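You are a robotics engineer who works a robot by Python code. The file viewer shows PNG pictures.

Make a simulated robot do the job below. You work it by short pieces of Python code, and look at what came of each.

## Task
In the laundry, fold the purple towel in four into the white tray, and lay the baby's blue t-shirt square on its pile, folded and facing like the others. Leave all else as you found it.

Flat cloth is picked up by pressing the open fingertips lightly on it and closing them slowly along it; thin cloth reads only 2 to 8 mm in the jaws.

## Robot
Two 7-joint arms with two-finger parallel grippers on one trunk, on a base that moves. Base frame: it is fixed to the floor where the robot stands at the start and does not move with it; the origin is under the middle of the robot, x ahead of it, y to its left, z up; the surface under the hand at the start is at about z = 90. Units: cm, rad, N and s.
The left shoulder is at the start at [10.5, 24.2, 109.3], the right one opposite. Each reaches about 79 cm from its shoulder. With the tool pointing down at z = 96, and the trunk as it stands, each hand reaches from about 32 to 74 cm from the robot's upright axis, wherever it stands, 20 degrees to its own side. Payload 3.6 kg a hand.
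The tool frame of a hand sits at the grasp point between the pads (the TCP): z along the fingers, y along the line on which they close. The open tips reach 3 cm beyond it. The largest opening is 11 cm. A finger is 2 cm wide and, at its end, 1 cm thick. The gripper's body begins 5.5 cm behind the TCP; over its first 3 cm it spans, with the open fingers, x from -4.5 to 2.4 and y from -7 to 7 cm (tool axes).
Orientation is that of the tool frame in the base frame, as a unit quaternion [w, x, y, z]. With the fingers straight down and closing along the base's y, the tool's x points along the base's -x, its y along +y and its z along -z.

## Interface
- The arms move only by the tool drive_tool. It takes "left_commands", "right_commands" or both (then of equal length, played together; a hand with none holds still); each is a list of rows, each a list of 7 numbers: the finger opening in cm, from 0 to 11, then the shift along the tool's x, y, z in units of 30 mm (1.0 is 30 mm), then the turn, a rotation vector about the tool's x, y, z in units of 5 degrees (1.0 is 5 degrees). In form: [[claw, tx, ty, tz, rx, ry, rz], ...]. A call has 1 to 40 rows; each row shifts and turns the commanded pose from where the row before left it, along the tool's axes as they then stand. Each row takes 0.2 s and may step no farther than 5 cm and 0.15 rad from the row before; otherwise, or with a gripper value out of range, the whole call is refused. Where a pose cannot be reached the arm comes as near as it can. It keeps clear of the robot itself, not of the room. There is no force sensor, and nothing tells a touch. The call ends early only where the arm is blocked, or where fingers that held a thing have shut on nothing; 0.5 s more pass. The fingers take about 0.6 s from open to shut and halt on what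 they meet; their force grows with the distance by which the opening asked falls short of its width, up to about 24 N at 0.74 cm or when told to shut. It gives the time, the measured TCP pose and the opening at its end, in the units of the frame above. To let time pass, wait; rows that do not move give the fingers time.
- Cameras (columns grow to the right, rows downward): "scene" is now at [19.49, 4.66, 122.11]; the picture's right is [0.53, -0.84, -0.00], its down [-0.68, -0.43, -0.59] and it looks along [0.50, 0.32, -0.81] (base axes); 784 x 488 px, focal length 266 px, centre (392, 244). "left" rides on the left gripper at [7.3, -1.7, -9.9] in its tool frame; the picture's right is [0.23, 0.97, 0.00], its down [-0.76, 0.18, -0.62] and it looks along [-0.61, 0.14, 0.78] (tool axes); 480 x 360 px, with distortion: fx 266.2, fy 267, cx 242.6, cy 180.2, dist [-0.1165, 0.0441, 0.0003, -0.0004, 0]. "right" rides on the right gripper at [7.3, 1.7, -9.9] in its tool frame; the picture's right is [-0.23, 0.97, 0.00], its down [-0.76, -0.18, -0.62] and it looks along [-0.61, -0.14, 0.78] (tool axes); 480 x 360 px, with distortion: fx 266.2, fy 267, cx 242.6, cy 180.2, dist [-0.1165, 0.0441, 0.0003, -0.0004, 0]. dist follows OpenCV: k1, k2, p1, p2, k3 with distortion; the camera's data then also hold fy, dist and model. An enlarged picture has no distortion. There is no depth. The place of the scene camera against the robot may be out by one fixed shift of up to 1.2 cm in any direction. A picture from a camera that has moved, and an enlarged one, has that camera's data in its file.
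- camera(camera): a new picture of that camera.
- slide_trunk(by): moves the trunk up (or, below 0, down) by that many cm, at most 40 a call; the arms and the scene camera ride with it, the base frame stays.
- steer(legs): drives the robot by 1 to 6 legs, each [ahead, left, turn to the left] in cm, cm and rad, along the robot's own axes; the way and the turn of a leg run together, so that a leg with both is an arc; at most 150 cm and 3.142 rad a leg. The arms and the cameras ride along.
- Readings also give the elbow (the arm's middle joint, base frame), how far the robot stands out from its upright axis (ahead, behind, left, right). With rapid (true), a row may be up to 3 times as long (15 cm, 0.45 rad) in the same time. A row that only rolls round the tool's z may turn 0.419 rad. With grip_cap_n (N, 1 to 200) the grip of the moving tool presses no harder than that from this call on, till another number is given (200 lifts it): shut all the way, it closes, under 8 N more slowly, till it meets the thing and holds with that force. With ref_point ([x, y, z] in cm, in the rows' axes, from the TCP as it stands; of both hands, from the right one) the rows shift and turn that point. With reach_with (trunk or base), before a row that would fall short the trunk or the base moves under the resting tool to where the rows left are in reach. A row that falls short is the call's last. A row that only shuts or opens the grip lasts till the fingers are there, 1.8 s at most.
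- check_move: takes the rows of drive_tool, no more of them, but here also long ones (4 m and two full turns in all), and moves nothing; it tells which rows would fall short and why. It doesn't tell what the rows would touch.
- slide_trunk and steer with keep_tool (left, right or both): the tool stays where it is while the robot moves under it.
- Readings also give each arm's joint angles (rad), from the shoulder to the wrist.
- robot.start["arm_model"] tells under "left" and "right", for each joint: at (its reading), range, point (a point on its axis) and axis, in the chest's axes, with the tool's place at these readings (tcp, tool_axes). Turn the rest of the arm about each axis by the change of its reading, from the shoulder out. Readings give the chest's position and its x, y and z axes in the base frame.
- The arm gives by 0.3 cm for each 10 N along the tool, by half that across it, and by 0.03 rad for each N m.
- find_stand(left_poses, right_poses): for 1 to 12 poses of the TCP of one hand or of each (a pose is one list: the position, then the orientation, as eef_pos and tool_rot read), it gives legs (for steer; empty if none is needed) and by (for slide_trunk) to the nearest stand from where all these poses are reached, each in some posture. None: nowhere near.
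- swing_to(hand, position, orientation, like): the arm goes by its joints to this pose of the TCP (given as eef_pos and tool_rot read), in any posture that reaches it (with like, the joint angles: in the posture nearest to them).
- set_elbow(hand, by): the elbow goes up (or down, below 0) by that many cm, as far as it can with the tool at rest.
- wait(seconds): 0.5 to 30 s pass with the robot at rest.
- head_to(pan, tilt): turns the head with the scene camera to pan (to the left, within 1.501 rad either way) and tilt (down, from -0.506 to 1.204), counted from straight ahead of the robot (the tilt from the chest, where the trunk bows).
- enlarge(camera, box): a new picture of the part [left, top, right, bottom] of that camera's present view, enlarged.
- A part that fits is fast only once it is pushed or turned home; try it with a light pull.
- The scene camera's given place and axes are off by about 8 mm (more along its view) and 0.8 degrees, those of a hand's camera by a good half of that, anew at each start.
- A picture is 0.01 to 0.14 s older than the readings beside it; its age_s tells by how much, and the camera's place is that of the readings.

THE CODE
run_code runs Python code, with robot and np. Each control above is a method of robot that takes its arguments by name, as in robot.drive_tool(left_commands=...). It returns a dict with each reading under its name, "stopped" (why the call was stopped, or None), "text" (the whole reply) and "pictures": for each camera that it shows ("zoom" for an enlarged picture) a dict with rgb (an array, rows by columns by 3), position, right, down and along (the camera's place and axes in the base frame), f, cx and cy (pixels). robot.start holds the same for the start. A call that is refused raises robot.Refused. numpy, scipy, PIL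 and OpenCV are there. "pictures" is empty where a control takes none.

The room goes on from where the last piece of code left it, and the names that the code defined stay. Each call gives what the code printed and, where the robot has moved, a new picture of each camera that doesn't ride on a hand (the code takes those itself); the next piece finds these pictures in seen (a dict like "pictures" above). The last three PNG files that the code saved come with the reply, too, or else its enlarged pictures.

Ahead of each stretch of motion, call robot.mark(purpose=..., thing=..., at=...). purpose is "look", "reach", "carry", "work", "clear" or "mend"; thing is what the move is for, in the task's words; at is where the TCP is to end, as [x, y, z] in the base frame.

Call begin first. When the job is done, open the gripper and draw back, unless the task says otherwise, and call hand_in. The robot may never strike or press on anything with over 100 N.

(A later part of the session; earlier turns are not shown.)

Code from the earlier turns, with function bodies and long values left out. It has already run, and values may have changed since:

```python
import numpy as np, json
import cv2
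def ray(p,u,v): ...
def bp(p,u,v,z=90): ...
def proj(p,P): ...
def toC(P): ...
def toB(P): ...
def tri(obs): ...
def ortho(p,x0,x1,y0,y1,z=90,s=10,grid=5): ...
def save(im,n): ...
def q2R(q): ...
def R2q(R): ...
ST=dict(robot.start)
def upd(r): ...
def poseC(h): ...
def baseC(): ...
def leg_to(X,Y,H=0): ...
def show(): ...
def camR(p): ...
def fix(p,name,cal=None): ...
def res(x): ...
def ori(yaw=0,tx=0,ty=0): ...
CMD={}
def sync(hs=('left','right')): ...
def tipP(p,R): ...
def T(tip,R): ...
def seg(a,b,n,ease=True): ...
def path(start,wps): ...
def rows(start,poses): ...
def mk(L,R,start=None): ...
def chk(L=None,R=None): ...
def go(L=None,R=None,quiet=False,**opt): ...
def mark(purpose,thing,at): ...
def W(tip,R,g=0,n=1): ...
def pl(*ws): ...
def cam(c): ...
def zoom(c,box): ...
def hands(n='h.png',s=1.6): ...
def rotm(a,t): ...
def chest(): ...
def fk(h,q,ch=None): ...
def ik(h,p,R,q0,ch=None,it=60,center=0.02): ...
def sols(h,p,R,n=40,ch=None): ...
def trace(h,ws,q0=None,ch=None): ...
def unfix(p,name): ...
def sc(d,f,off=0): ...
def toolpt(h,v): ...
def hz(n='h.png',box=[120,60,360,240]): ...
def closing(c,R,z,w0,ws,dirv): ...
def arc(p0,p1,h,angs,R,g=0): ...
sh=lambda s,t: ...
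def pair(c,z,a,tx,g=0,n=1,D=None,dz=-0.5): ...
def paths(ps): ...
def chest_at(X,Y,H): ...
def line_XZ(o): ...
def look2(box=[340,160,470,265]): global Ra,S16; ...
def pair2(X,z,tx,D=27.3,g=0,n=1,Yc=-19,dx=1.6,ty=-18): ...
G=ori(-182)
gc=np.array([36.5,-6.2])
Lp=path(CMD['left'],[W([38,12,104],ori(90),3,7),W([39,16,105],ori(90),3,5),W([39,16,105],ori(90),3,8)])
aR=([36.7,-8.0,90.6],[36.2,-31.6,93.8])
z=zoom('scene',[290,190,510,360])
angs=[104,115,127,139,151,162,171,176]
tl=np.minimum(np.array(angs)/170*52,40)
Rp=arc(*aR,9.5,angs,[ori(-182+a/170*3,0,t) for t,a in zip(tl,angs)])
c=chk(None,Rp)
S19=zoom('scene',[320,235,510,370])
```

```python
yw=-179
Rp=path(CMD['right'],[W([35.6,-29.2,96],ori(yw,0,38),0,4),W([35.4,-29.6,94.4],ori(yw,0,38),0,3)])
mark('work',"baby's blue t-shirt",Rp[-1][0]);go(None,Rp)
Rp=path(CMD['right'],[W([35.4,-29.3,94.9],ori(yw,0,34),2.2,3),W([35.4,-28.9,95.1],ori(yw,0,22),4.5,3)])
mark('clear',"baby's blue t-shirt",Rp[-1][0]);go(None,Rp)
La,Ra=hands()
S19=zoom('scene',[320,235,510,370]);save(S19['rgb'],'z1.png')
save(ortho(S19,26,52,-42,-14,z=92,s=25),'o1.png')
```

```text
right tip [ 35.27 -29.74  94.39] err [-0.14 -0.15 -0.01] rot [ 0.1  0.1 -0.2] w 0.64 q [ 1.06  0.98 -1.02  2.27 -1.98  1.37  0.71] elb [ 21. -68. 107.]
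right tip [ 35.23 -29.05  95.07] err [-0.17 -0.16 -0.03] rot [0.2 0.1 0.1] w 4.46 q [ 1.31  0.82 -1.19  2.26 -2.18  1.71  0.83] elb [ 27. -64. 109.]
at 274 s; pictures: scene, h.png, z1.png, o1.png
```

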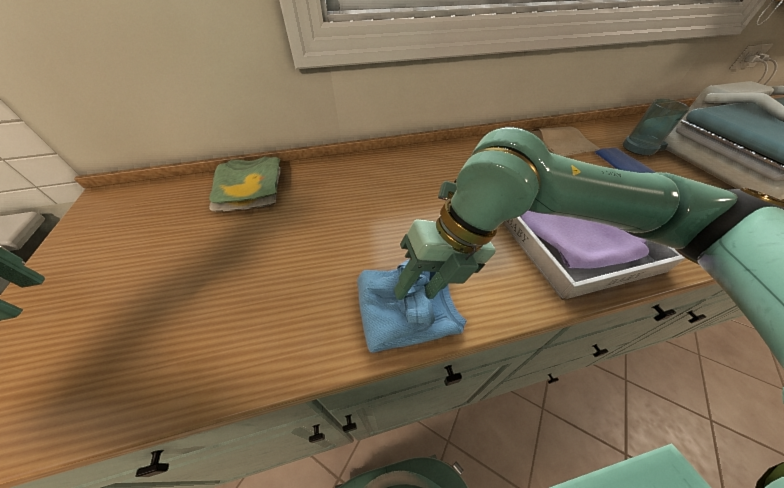

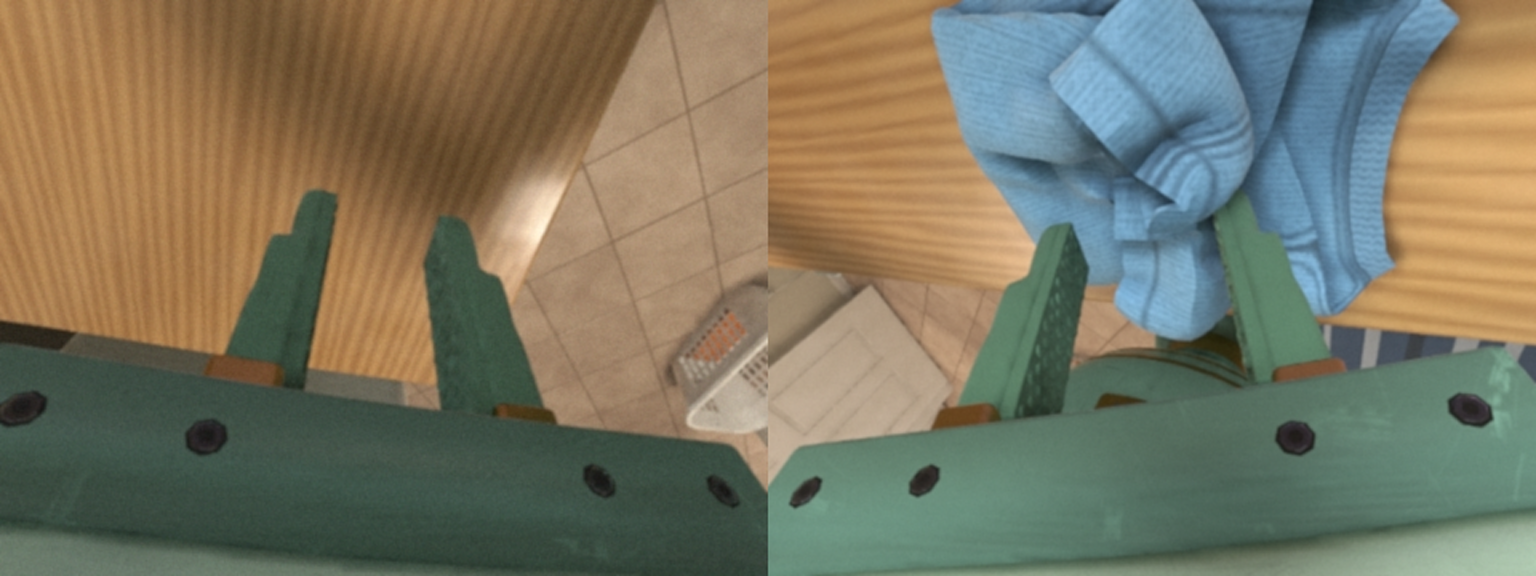

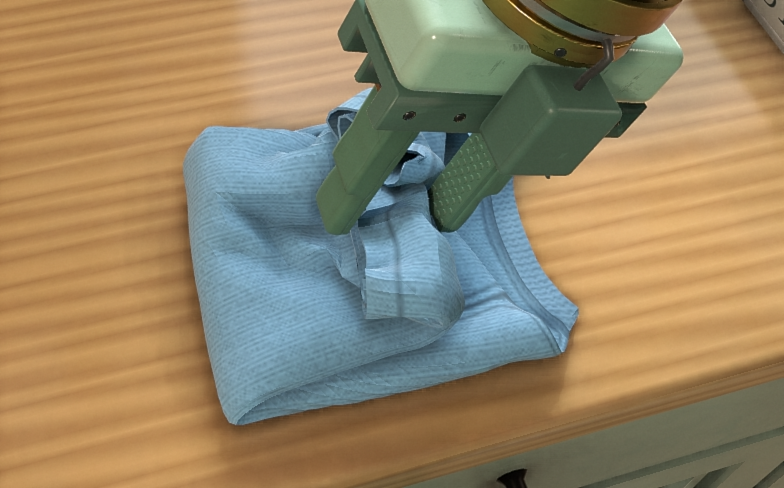

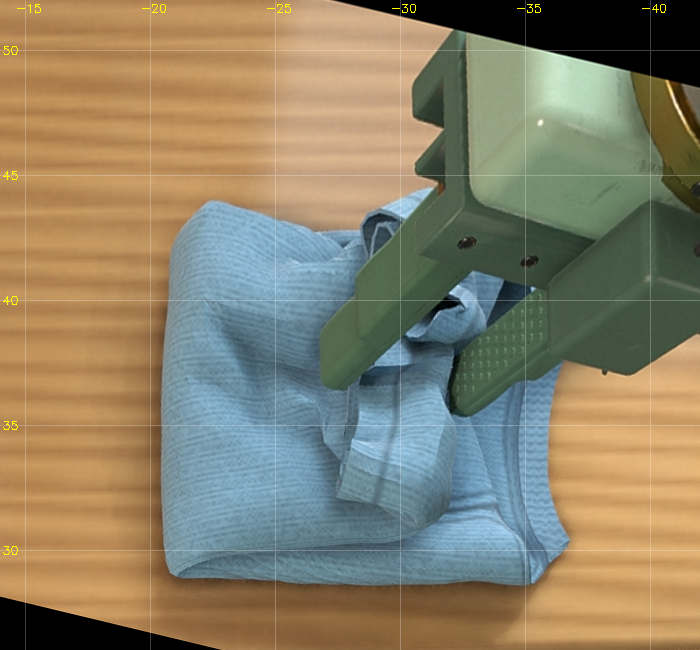

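```python
Rp=path(CMD['right'],[W([36,-29.2,94.5],ori(yw,0,6),7.5,4),W([36.2,-29.9,93.6],ori(yw,0,0),8,2),W([36.2,-38.7,93.4],ori(yw,0,0),8,8),W([36.2,-40.3,97],ori(yw,0,0),8,3),W([38,-45,104],ori(-165,0,0),7,4)])
c=chk(None,Rp)
mark('work',"baby's blue t-shirt",Rp[-1][0])
if 'every' in c['text']: go(None,Rp)
La,Ra=hands()
S19=zoom('scene',[330,245,500,365]);save(S19['rgb'],'z1.png')
save(ortho(S19,26,52,-42,-14,z=92,s=25),'o1.png')
```

```text
every row is in reach
right tip [ 37.88 -45.11 104.04] err [-0.13 -0.12  0.04] rot [ 0.3 -0.1 -0.1] w 6.97 q [ 1.87  1.05 -1.44  2.14 -2.12  2.16  0.09] elb [ 23. -69. 121.]
at 279 s; pictures: scene, h.png, z1.png, o1.png
```

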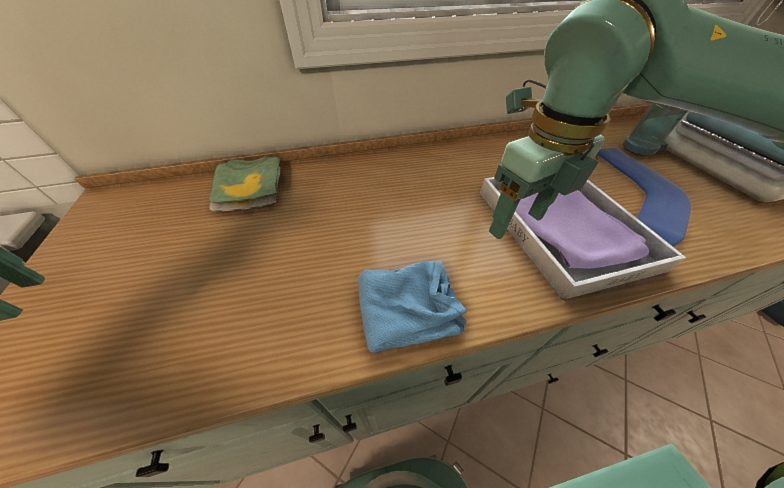

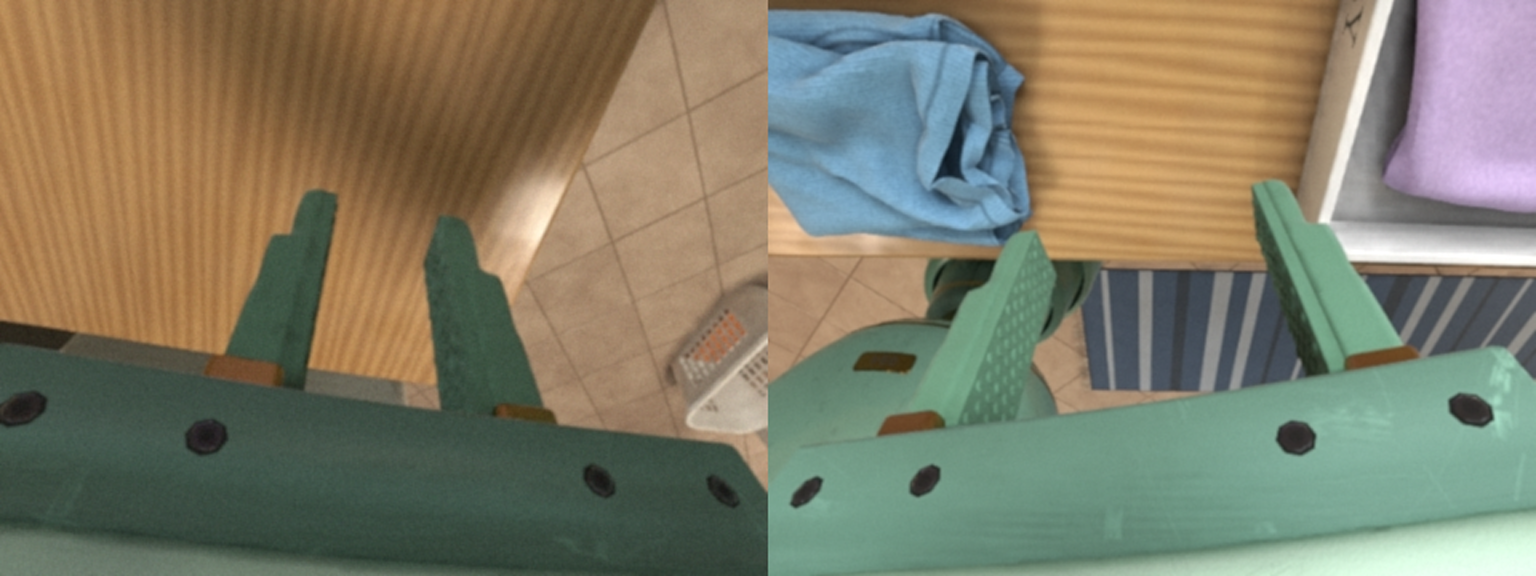

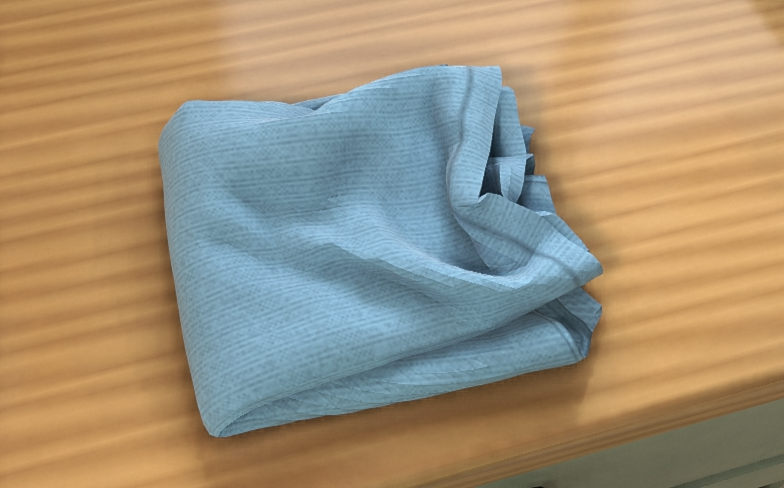

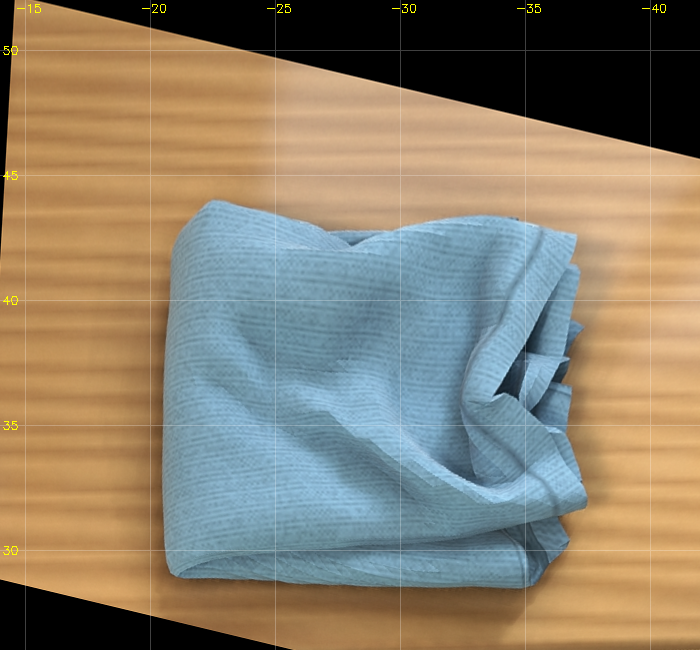

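```python
for n,a,b in[('kink',(484,195),(931,179)),('hemfar',(500,67),(975,47)),('hemnear',(602,270),(1030,212)),('neckF',(534,128),(1024,79)),('shoulderN',(583,360),(1003,245))]:
    P,e=tri([(S19,*a),(Ra,(b[0]-768)/1.6,b[1]/1.6)]);print(n,toC(P).round(1),e)
zr=zoom('right',[0,0,200,165]);save(cv2.resize(zr['rgb'],None,fx=2,fy=2,interpolation=cv2.INTER_CUBIC),'r.png')
```

```text
kink [ 35.1 -32.7  94.7] [array([-10.7,  -5.7]), array([4.8, 3. ])]
hemfar [ 41.8 -36.2  93.5] [array([-7.2, -4.1]), array([4.1, 3.2])]
hemnear [ 31.8 -37.2  92.2] [array([-4.8, -1.6]), array([1.6, 1.1])]
neckF [ 39.8 -37.6  90.9] [array([-4.8, -2.2]), array([2.2, 1.7])]
shoulderN [ 28.8 -34.9  91.9] [array([-11. ,  -4.1]), array([3.2, 2.1])]
at 279 s; pictures: r.png
```

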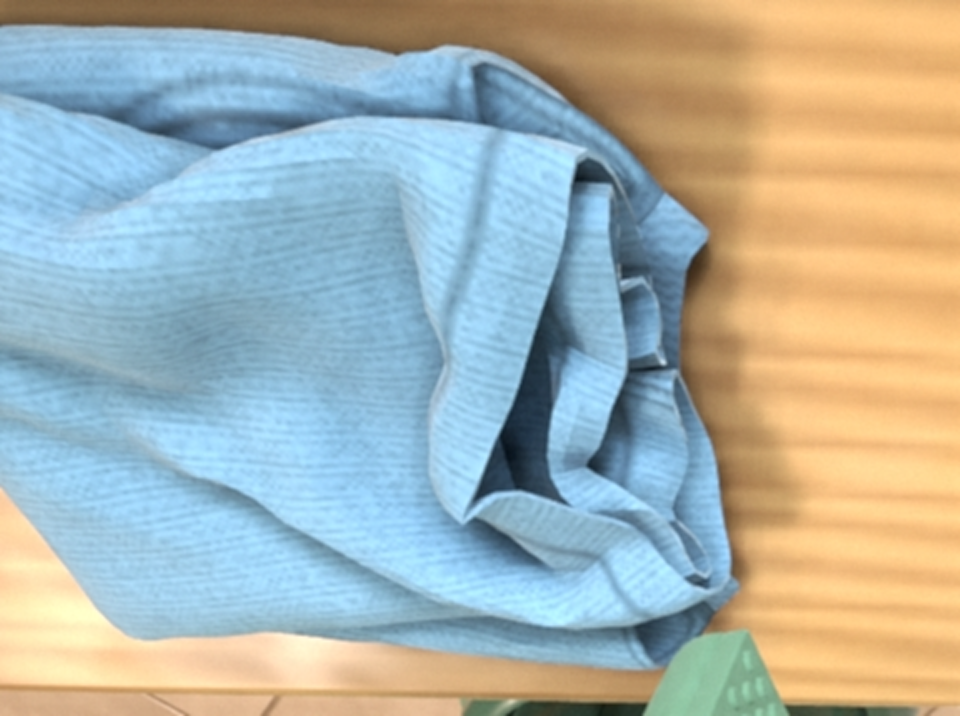

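```python
Rp=path(CMD['right'],[W([35.2,-34.5,97.5],ori(yw,0,0),7,6),W([35.0,-33.3,92.95],ori(yw,0,0),7,4),W([35.0,-41.2,92.7],ori(yw,0,0),7,8),W([35.5,-43,97],ori(yw,0,0),7,3),W([38,-52,105],ori(-150,0,0),7,5),W([38,-60,107],ori(-130,0,0),7,5)])
Lp=path(CMD['left'],[W([39,16,105],ori(90),3,16),W([35,-3,104],ori(90),4.5,10),W([32.5,-13,101],ori(90),5.2,5)])
c=chk(Lp,Rp)
mark('work',"baby's blue t-shirt",Rp[-1][0])
if 'every' in c['text']: go(Lp,Rp)
La,Ra=hands()
S19=zoom('scene',[330,245,500,365]);save(S19['rgb'],'z1.png')
save(ortho(S19,26,52,-42,-14,z=91.5,s=25),'o1.png')
```

```text
every row is in reach
left tip [ 32.37 -13.07 100.98] err [-0.13 -0.07 -0.02] rot [-0.1 -0.1 -0.1] w 5.22 q [ 1.97  0.45 -1.63  2.18 -1.92  1.79 -0.41] elb [ 34.  16. 125.]
right tip [ 37.9  -60.1  106.99] err [-0.09 -0.11 -0.01] rot [ 0.1  0.1 -0.2] w 6.97 q [ 2.08  1.36 -1.6   1.94 -2.24  2.33 -1.13] elb [ 13. -73. 121.]
at 286 s; pictures: scene, h.png, z1.png, o1.png
```

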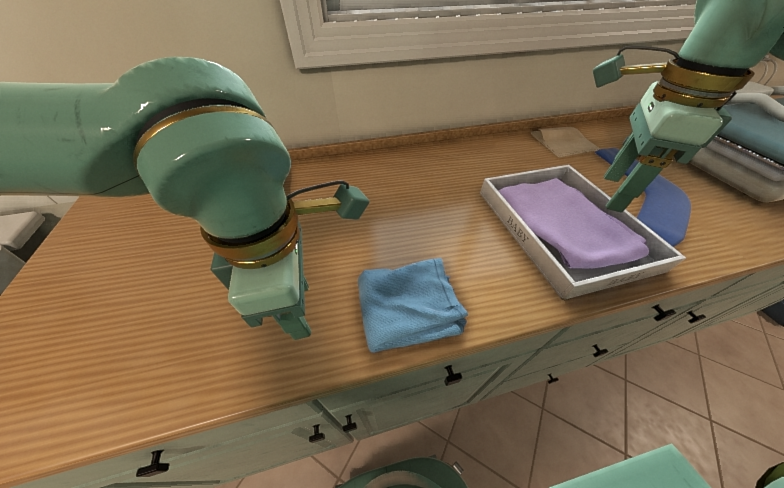

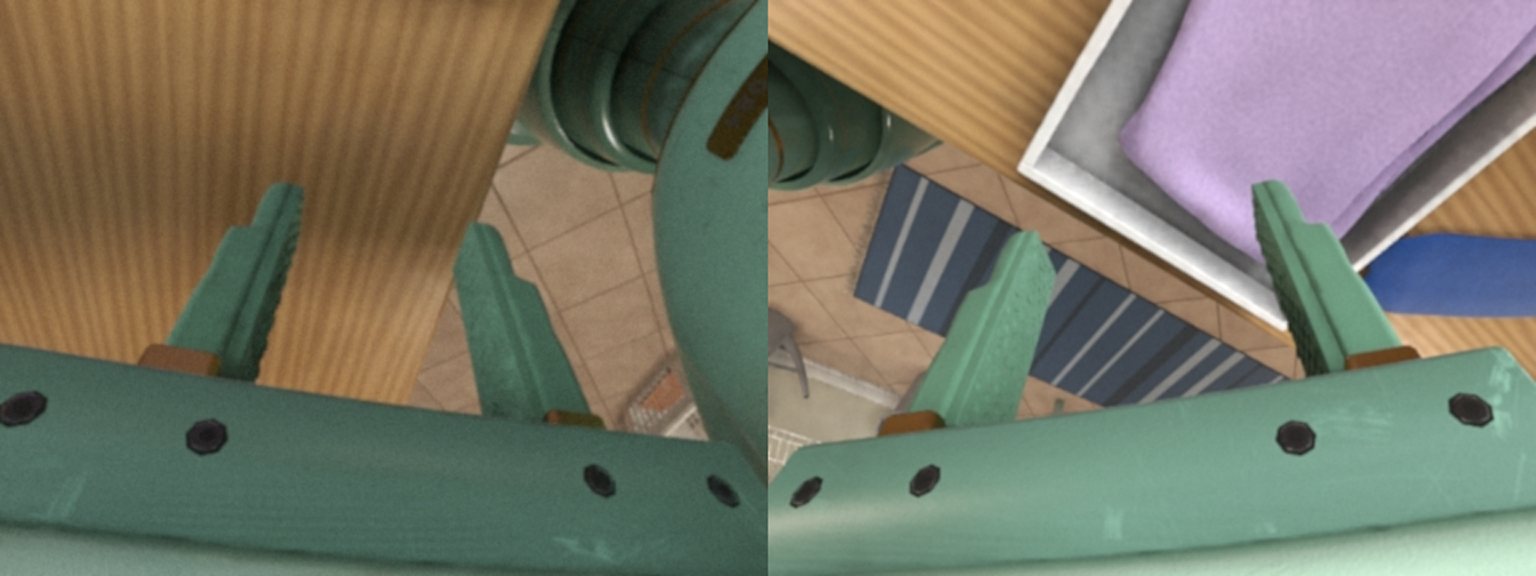

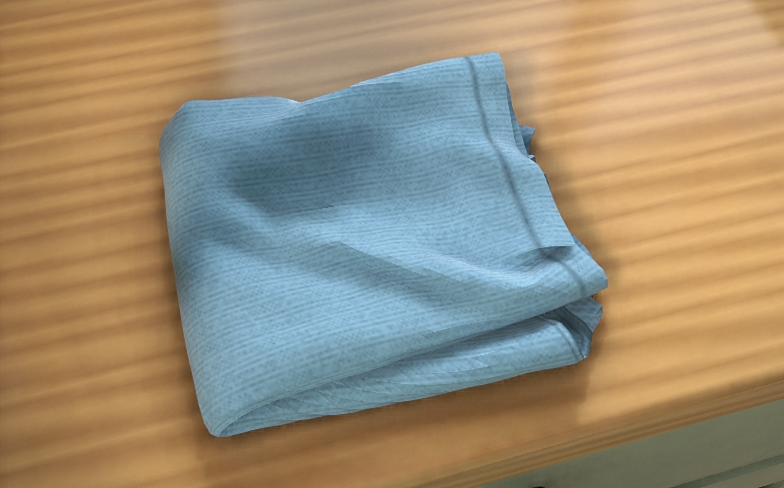

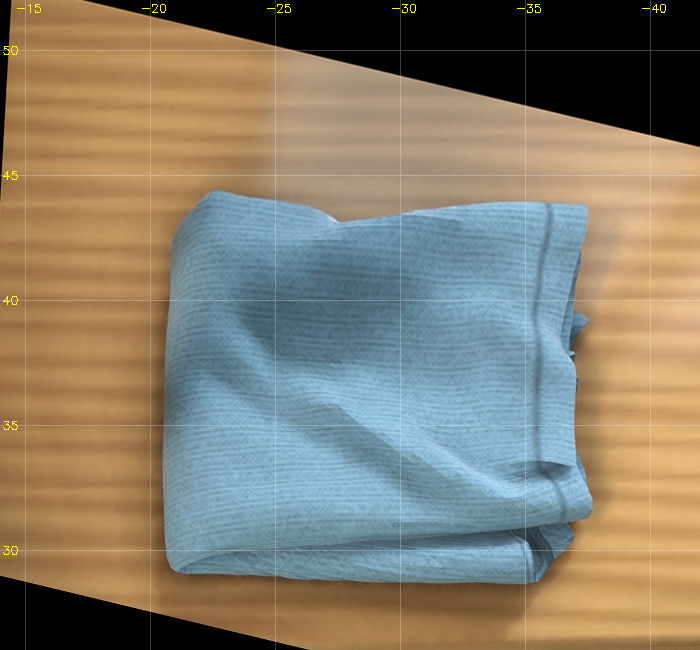

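```python
A=ori(90,6);gl=np.array([31.0,-28.8])
Lp=path(CMD['left'],[W([31.2,-25.5,97.5],A,5.5,6),W([*gl,93.5],A,5.5,4),W([*gl,90.05],A,5.5,5)])
c=chk(Lp,None)
mark('reach',"baby's blue t-shirt",Lp[-1][0])
if 'every' in c['text']: go(Lp,None)
zl=zoom('left',[100,20,380,230]);save(cv2.resize(zl['rgb'],None,fx=2,fy=2,interpolation=cv2.INTER_CUBIC),'l0.png')
```

```text
every row is in reach
left tip [ 30.84 -28.93  90.4 ] err [-0.19 -0.12  0.35] rot [-0.1 -0.6 -0.2] w 5.52 q [ 1.79 -0.12 -1.8   1.83 -2.17  1.64 -0.1 ] elb [ 36.  -2. 119.]
at 289 s; pictures: scene, l0.png
```

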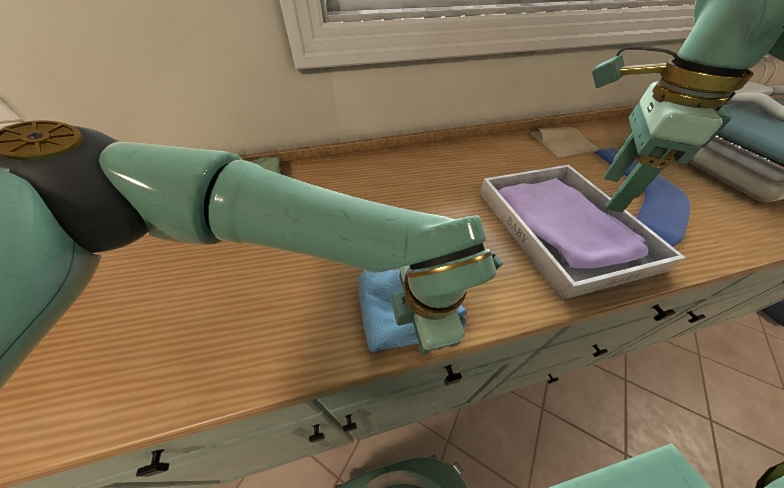

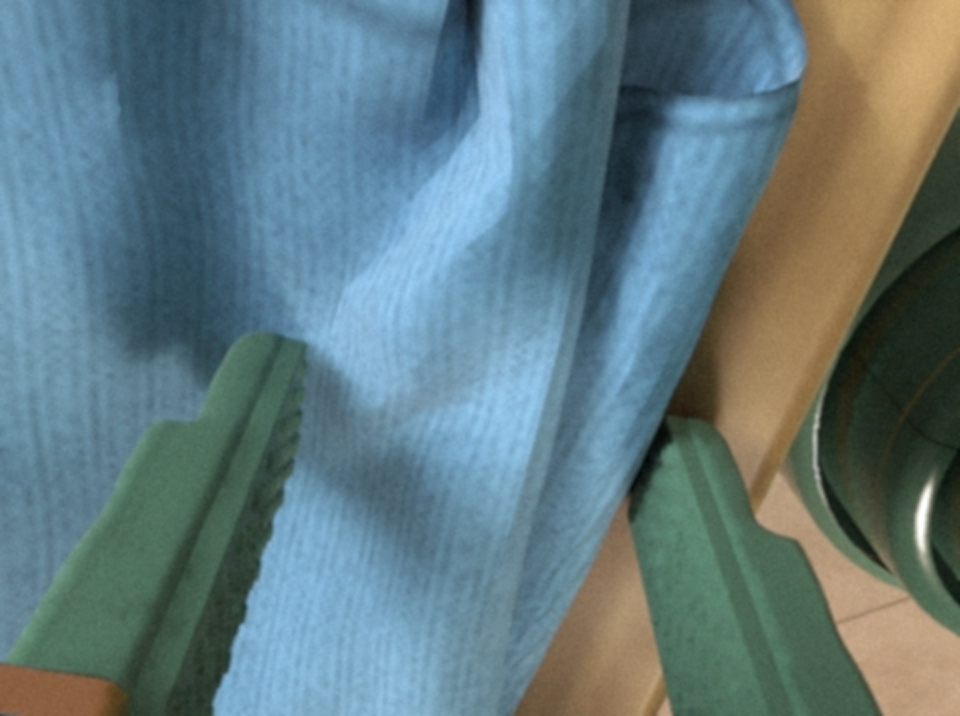

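```python
ws=[5,4.5,4,3.5,3,2.5,2,1.5,1,0.5,0,0]
Lp=[list(W([gl[0]+min((5.5-w)/2,2.1),gl[1],90.1],A,w)[:3]) for w in ws]
mark('work',"baby's blue t-shirt",Lp[-1][0])
go(Lp,None)
zl=zoom('left',[100,20,380,230]);save(cv2.resize(zl['rgb'],None,fx=2,fy=2,interpolation=cv2.INTER_CUBIC),'l0.png')
z=zoom('scene',[330,245,500,365]);save(z['rgb'],'z1.png')
```

```text
left tip [ 32.84 -29.    90.68] err [-0.27 -0.19  0.58] rot [-0.2 -0.1 -0. ] w 0.9 q [ 1.8  -0.1  -1.79  1.77 -2.13  1.62 -0.17] elb [ 36.  -1. 119.]
at 292 s; pictures: scene, l0.png, z1.png
```

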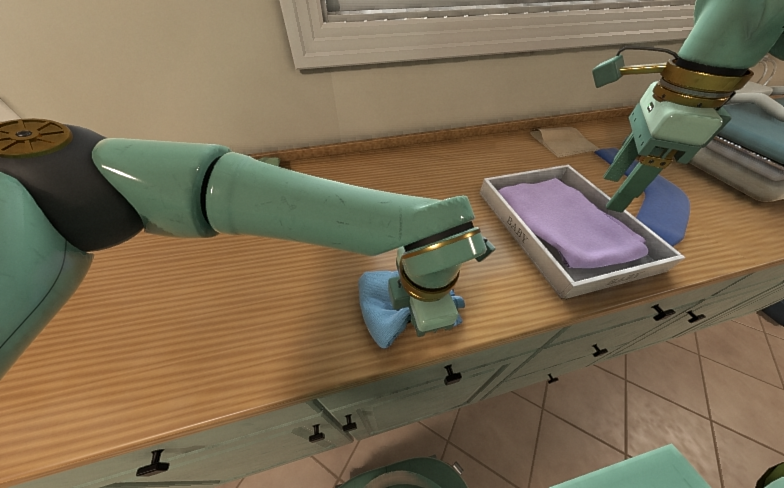

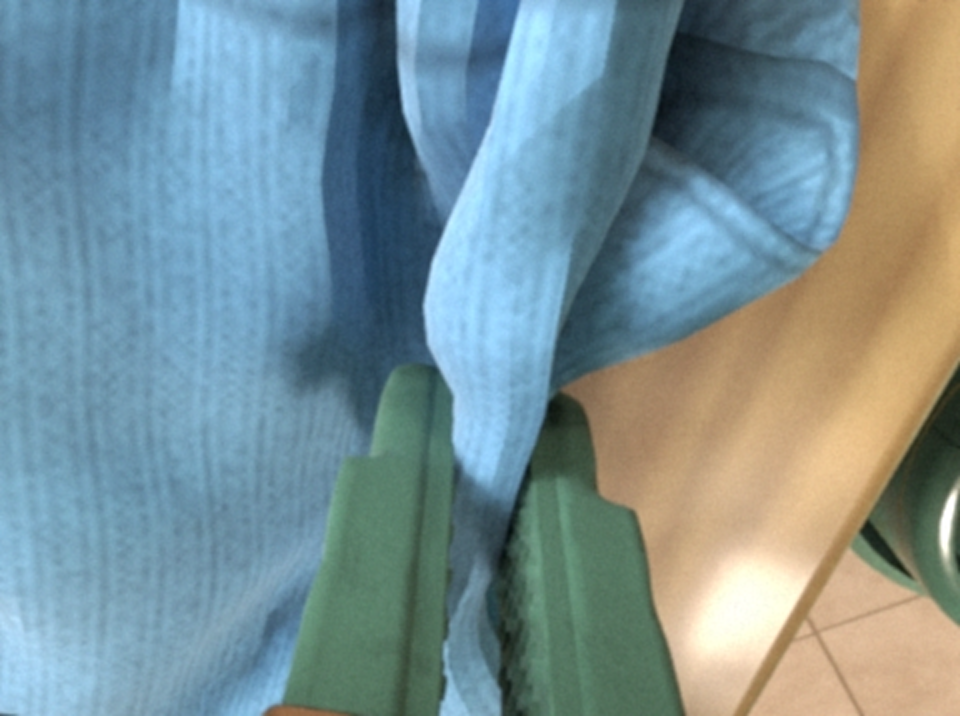

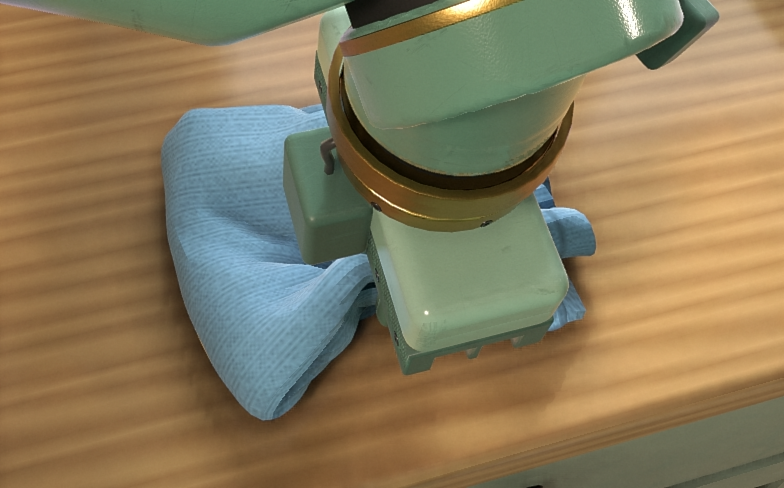

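```python
show()
print(CMD)
p=cam('scene'); save(p['rgb'],'s.png') if False else None
hands()
```

```text
t 291.7 stopped None base [-2.3160e+00 -1.9076e+01 -7.0000e-03] chest [  3.  -19.2 118. ] trunk [-29.4, 46.9]
left [ 32.52 -28.99  93.66] z [ 0.11 -0.   -0.99] y [-0.99  0.   -0.11] w 0.9 q [1.798, -0.105, -1.794, 1.766, -2.135, 1.623, -0.168] elb [ 36.  -1. 119.]
right [ 37.84 -60.14 110.01] z [-0.  0. -1.] y [ 0.77 -0.64 -0.  ] w 6.97 q [2.082, 1.365, -1.602, 1.944, -2.241, 2.33, -1.138] elb [ 13. -73. 121.]
{'left': [array([ 32.78641461, -28.8       ,  93.08356569]), array([[-2.20828221e-16, -9.94521895e-01,  1.04528463e-01],
       [-1.00000000e+00,  2.22044605e-16,  0.00000000e+00],
       [-2.32099813e-17, -1.04528463e-01, -9.94521895e-01]]), 0], 'right': [array([ 38., -60., 110.]), array([[ 0.64278761,  0.76604444,  0.        ],
       [ 0.76604444, -0.64278761,  0.        ],
       [ 0.        ,  0.        , -1.        ]]), np.float64(7.0)]}
at 292 s; pictures: h.png
```

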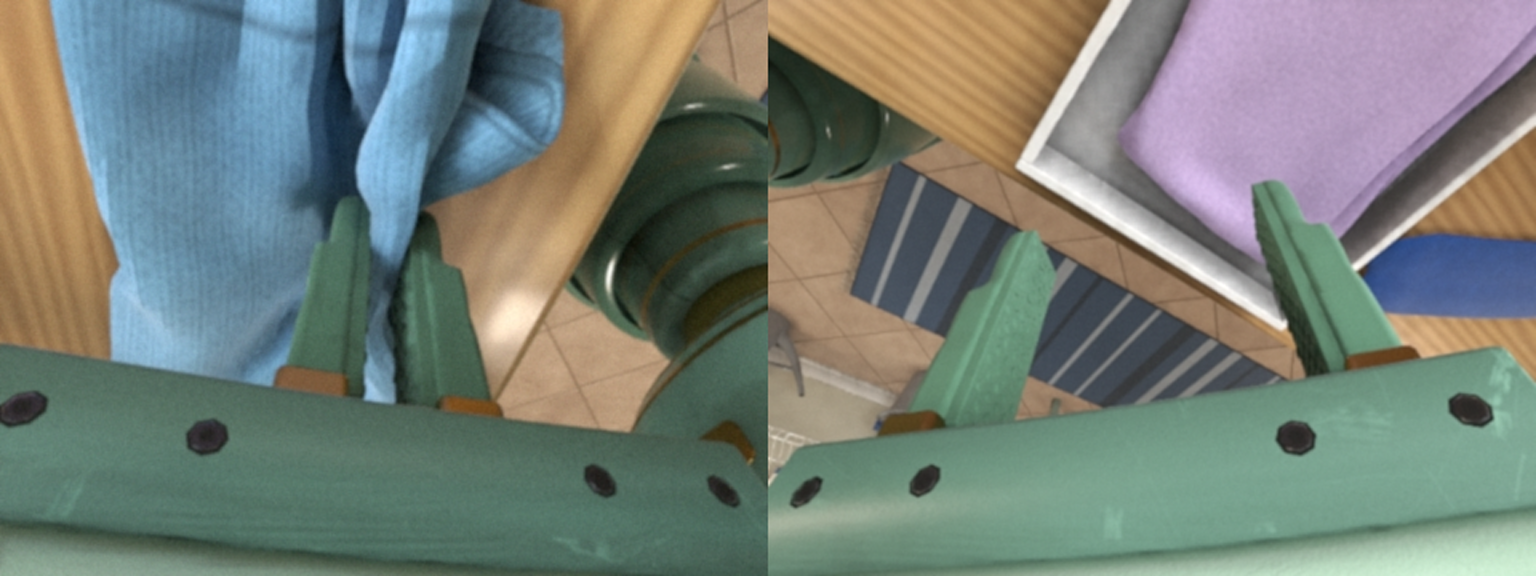

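```python
p=cam('scene'); save(cv2.resize(p['rgb'],None,fx=1.8,fy=1.8,interpolation=cv2.INTER_CUBIC),'s.png')
uv=proj(p,toB(np.array([[35,-29,91.]])))[0];print(uv)
z=zoom('scene',[uv[0]-110,uv[1]-80,uv[0]+110,uv[1]+80]); save(z['rgb'],'z.png')
```

```text
[411.30967542 307.73765444]
at 292 s; pictures: s.png, z.png
```

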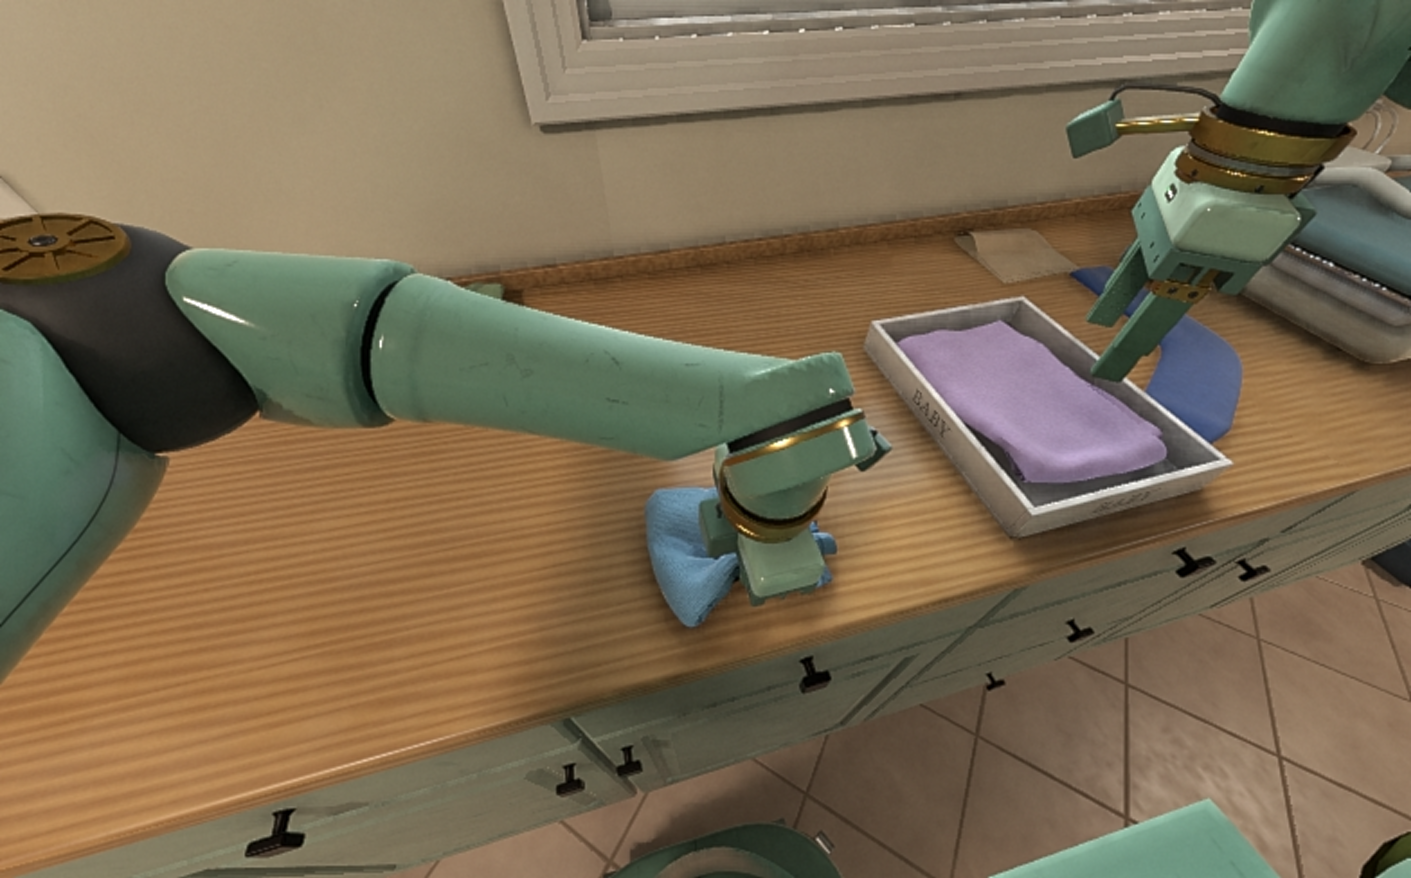

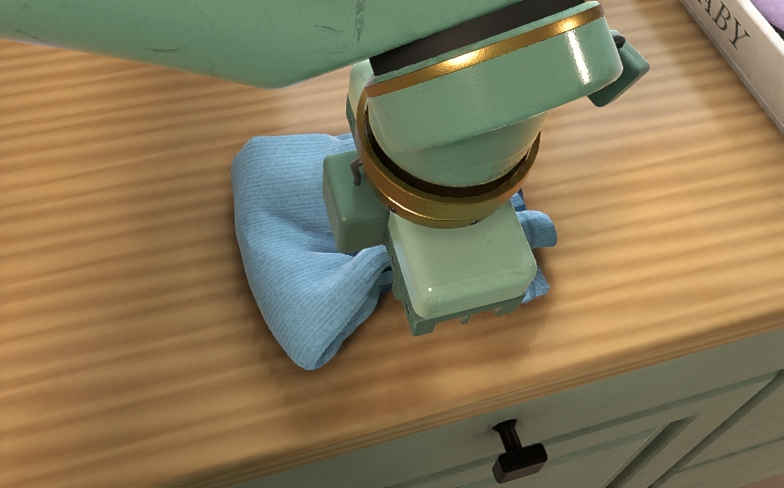

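```python
angs=[8,18,30,42,54]
Rs=[ori(90,t) for t in [6,6,5,4,3]]
L=arc([33.0,-28.8,90.3],[53,-28.8,91.5],9.6,angs,Rs)
c=chk(L)
if 'every' in c['text']:
    mark('work',"baby's blue t-shirt",L[-1][0])
    go(L)
    hands()
    uv=proj(cam('scene'),toB(np.array([[38,-29,93.]])))[0]
    z=zoom('scene',[uv[0]-110,uv[1]-80,uv[0]+110,uv[1]+80]); save(z['rgb'],'z.png')
```

```text
every row is in reach
left tip [ 36.97 -28.87  98.27] err [-0.16 -0.08 -0.04] rot [ 0.1 -0.2 -0.1] w 0.85 q [ 1.94 -0.07 -1.7   1.62 -1.95  1.72 -0.43] elb [ 36.  -0. 124.]
at 294 s; pictures: scene, h.png, z.png
```

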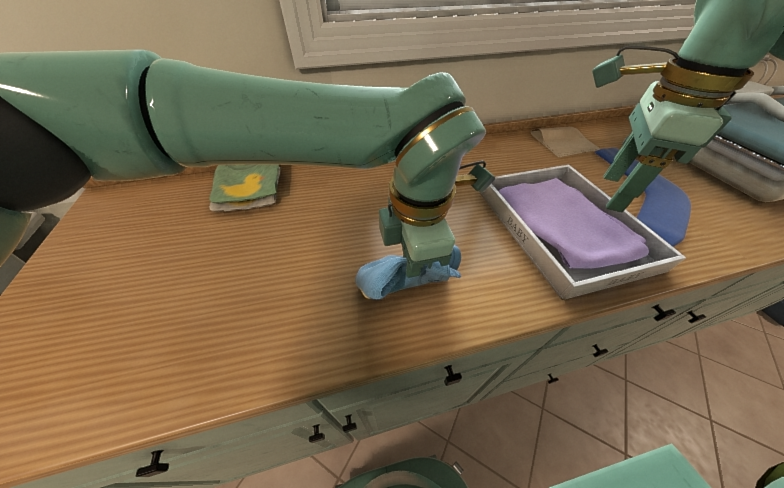

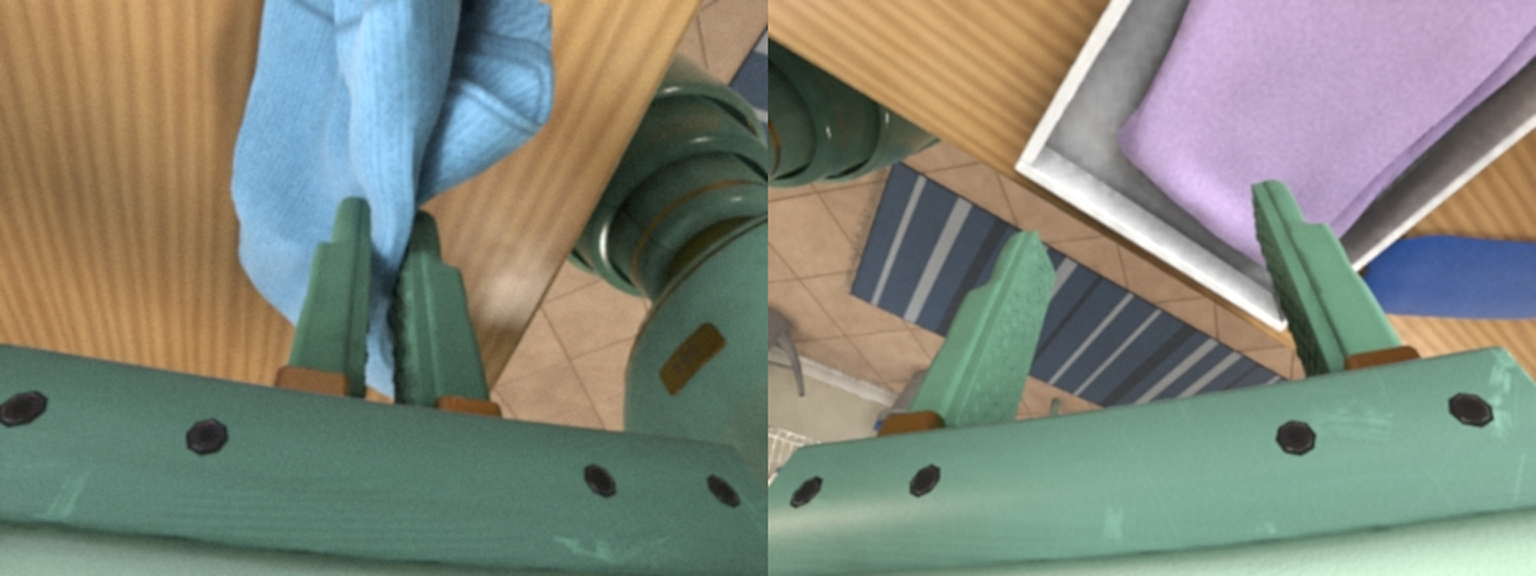

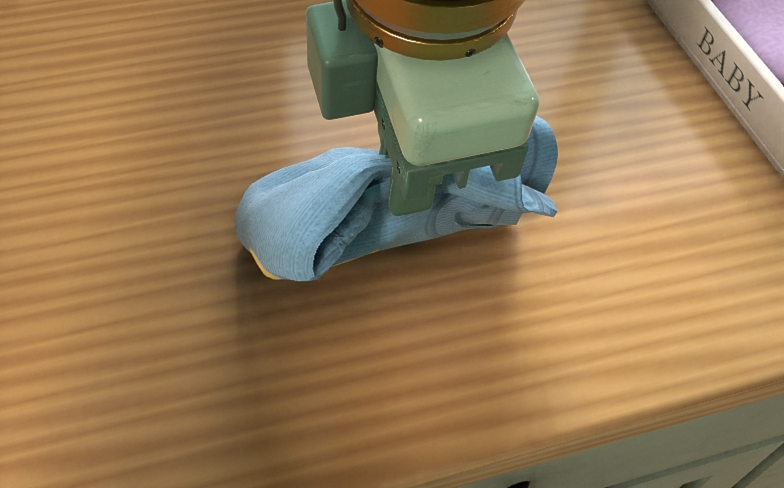

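```python
angs=[66,78,90,102,114]
Rs=[ori(90,t) for t in [2,0,-2,-4,-6]]
L=arc([33.0,-28.8,90.3],[53,-28.8,91.5],9.6,angs,Rs)
c=chk(L)
if 'every' in c['text']:
    mark('work',"baby's blue t-shirt",L[-1][0])
    go(L)
    hands()
    uv=proj(cam('scene'),toB(np.array([[43,-29,94.]])))[0]
    z=zoom('scene',[uv[0]-90,uv[1]-60,uv[0]+90,uv[1]+60]); save(z['rgb'],'z.png')
```

```text
every row is in reach
left tip [ 46.91 -28.96  99.93] err [-0.15 -0.15  0.01] rot [-0.1  0.1 -0. ] w 0.85 q [ 1.93 -0.19 -1.77  0.98 -1.77  1.86 -1.02] elb [ 35.  -4. 123.]
at 296 s; pictures: scene, h.png, z.png
```

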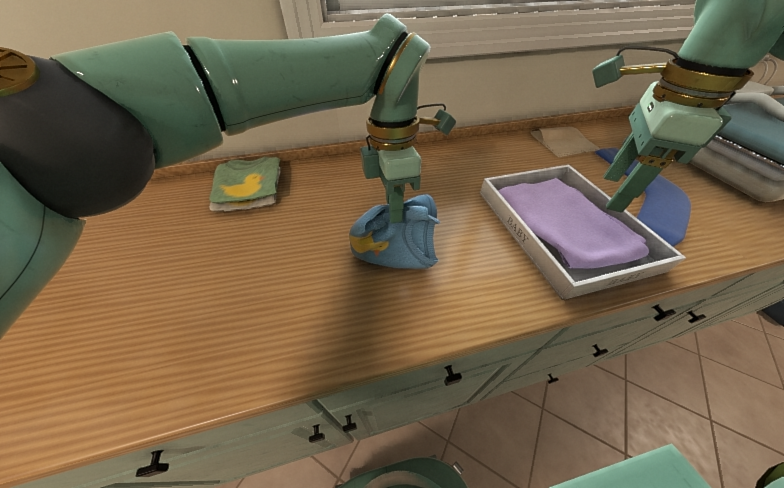

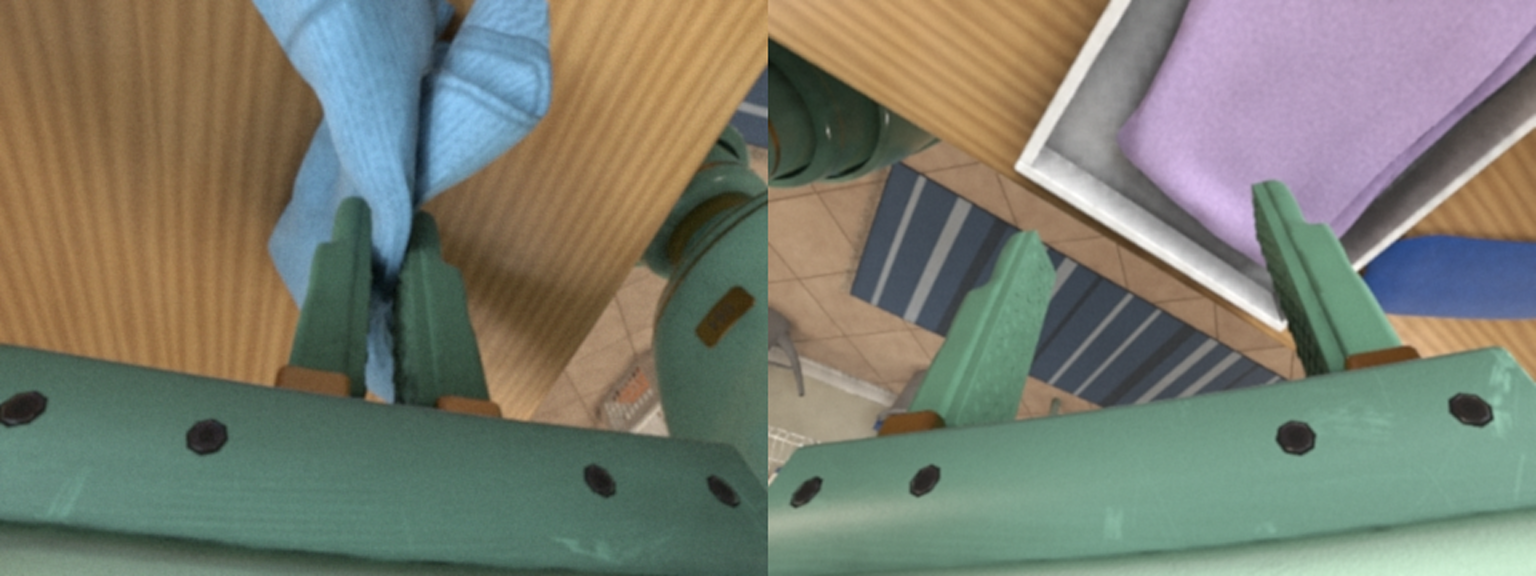

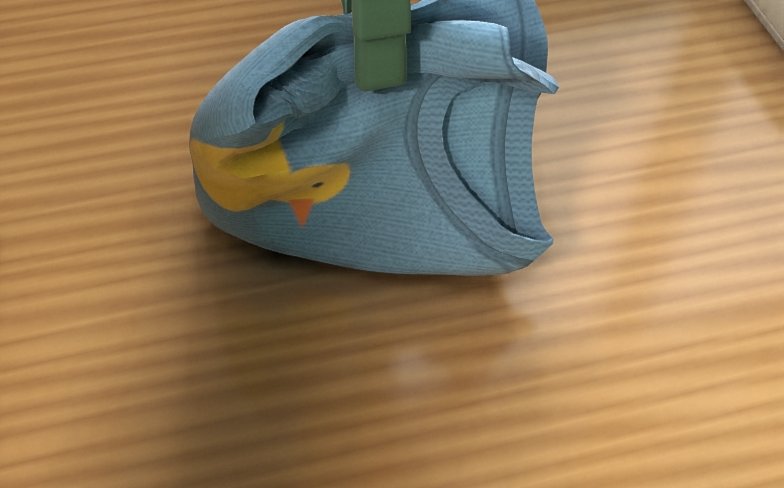

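```python
for (u,v) in [(520,272),(400,274),(300,258),(220,232),(552,243)]:
    print((u,v),[toC(bp(z,u,v,zz)).round(1) for zz in (90.5,92,93.5)])
zr=cam('right')
```

```text
(520, 272) [array([ 42.6, -35.1,  90.5]), array([ 41.6, -34.6,  92. ]), array([ 40.6, -34. ,  93.5])]
(400, 274) [array([ 43.8, -29.5,  90.5]), array([ 42.8, -29.2,  92. ]), array([ 41.7, -28.9,  93.5])]
(300, 258) [array([ 45.9, -25.1,  90.5]), array([ 44.7, -24.9,  92. ]), array([ 43.6, -24.8,  93.5])]
(220, 232) [array([ 48.3, -21.6,  90.5]), array([ 47.1, -21.5,  92. ]), array([ 45.9, -21.5,  93.5])]
(552, 243) [array([ 43.9, -37.2,  90.5]), array([ 42.8, -36.6,  92. ]), array([ 41.8, -36. ,  93.5])]
at 297 s; pictures: none, as the robot has not moved
```

```python
L=path(CMD['left'],[W([50.0,-28.6,100.4],ori(90,-4),0,2),W([55.0,-28.2,98.2],ori(90,3),0,3)])
c=chk(L)
if 'every' in c['text']:
    mark('work',"baby's blue t-shirt",L[-1][0])
    go(L)
    hands()
    uv=proj(cam('scene'),toB(np.array([[49,-29,94.]])))[0]
    z=zoom('scene',[uv[0]-75,uv[1]-50,uv[0]+75,uv[1]+50]); save(z['rgb'],'z.png')
```

```text
every row is in reach
left tip [ 54.89 -28.33  98.16] err [-0.1  -0.13 -0.04] rot [ 0.   0.1 -0.4] w 0.85 q [ 1.87 -0.3  -1.84  0.63 -1.82  1.77 -1.21] elb [ 34.  -7. 121.]
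at 299 s; pictures: scene, h.png, z.png
```

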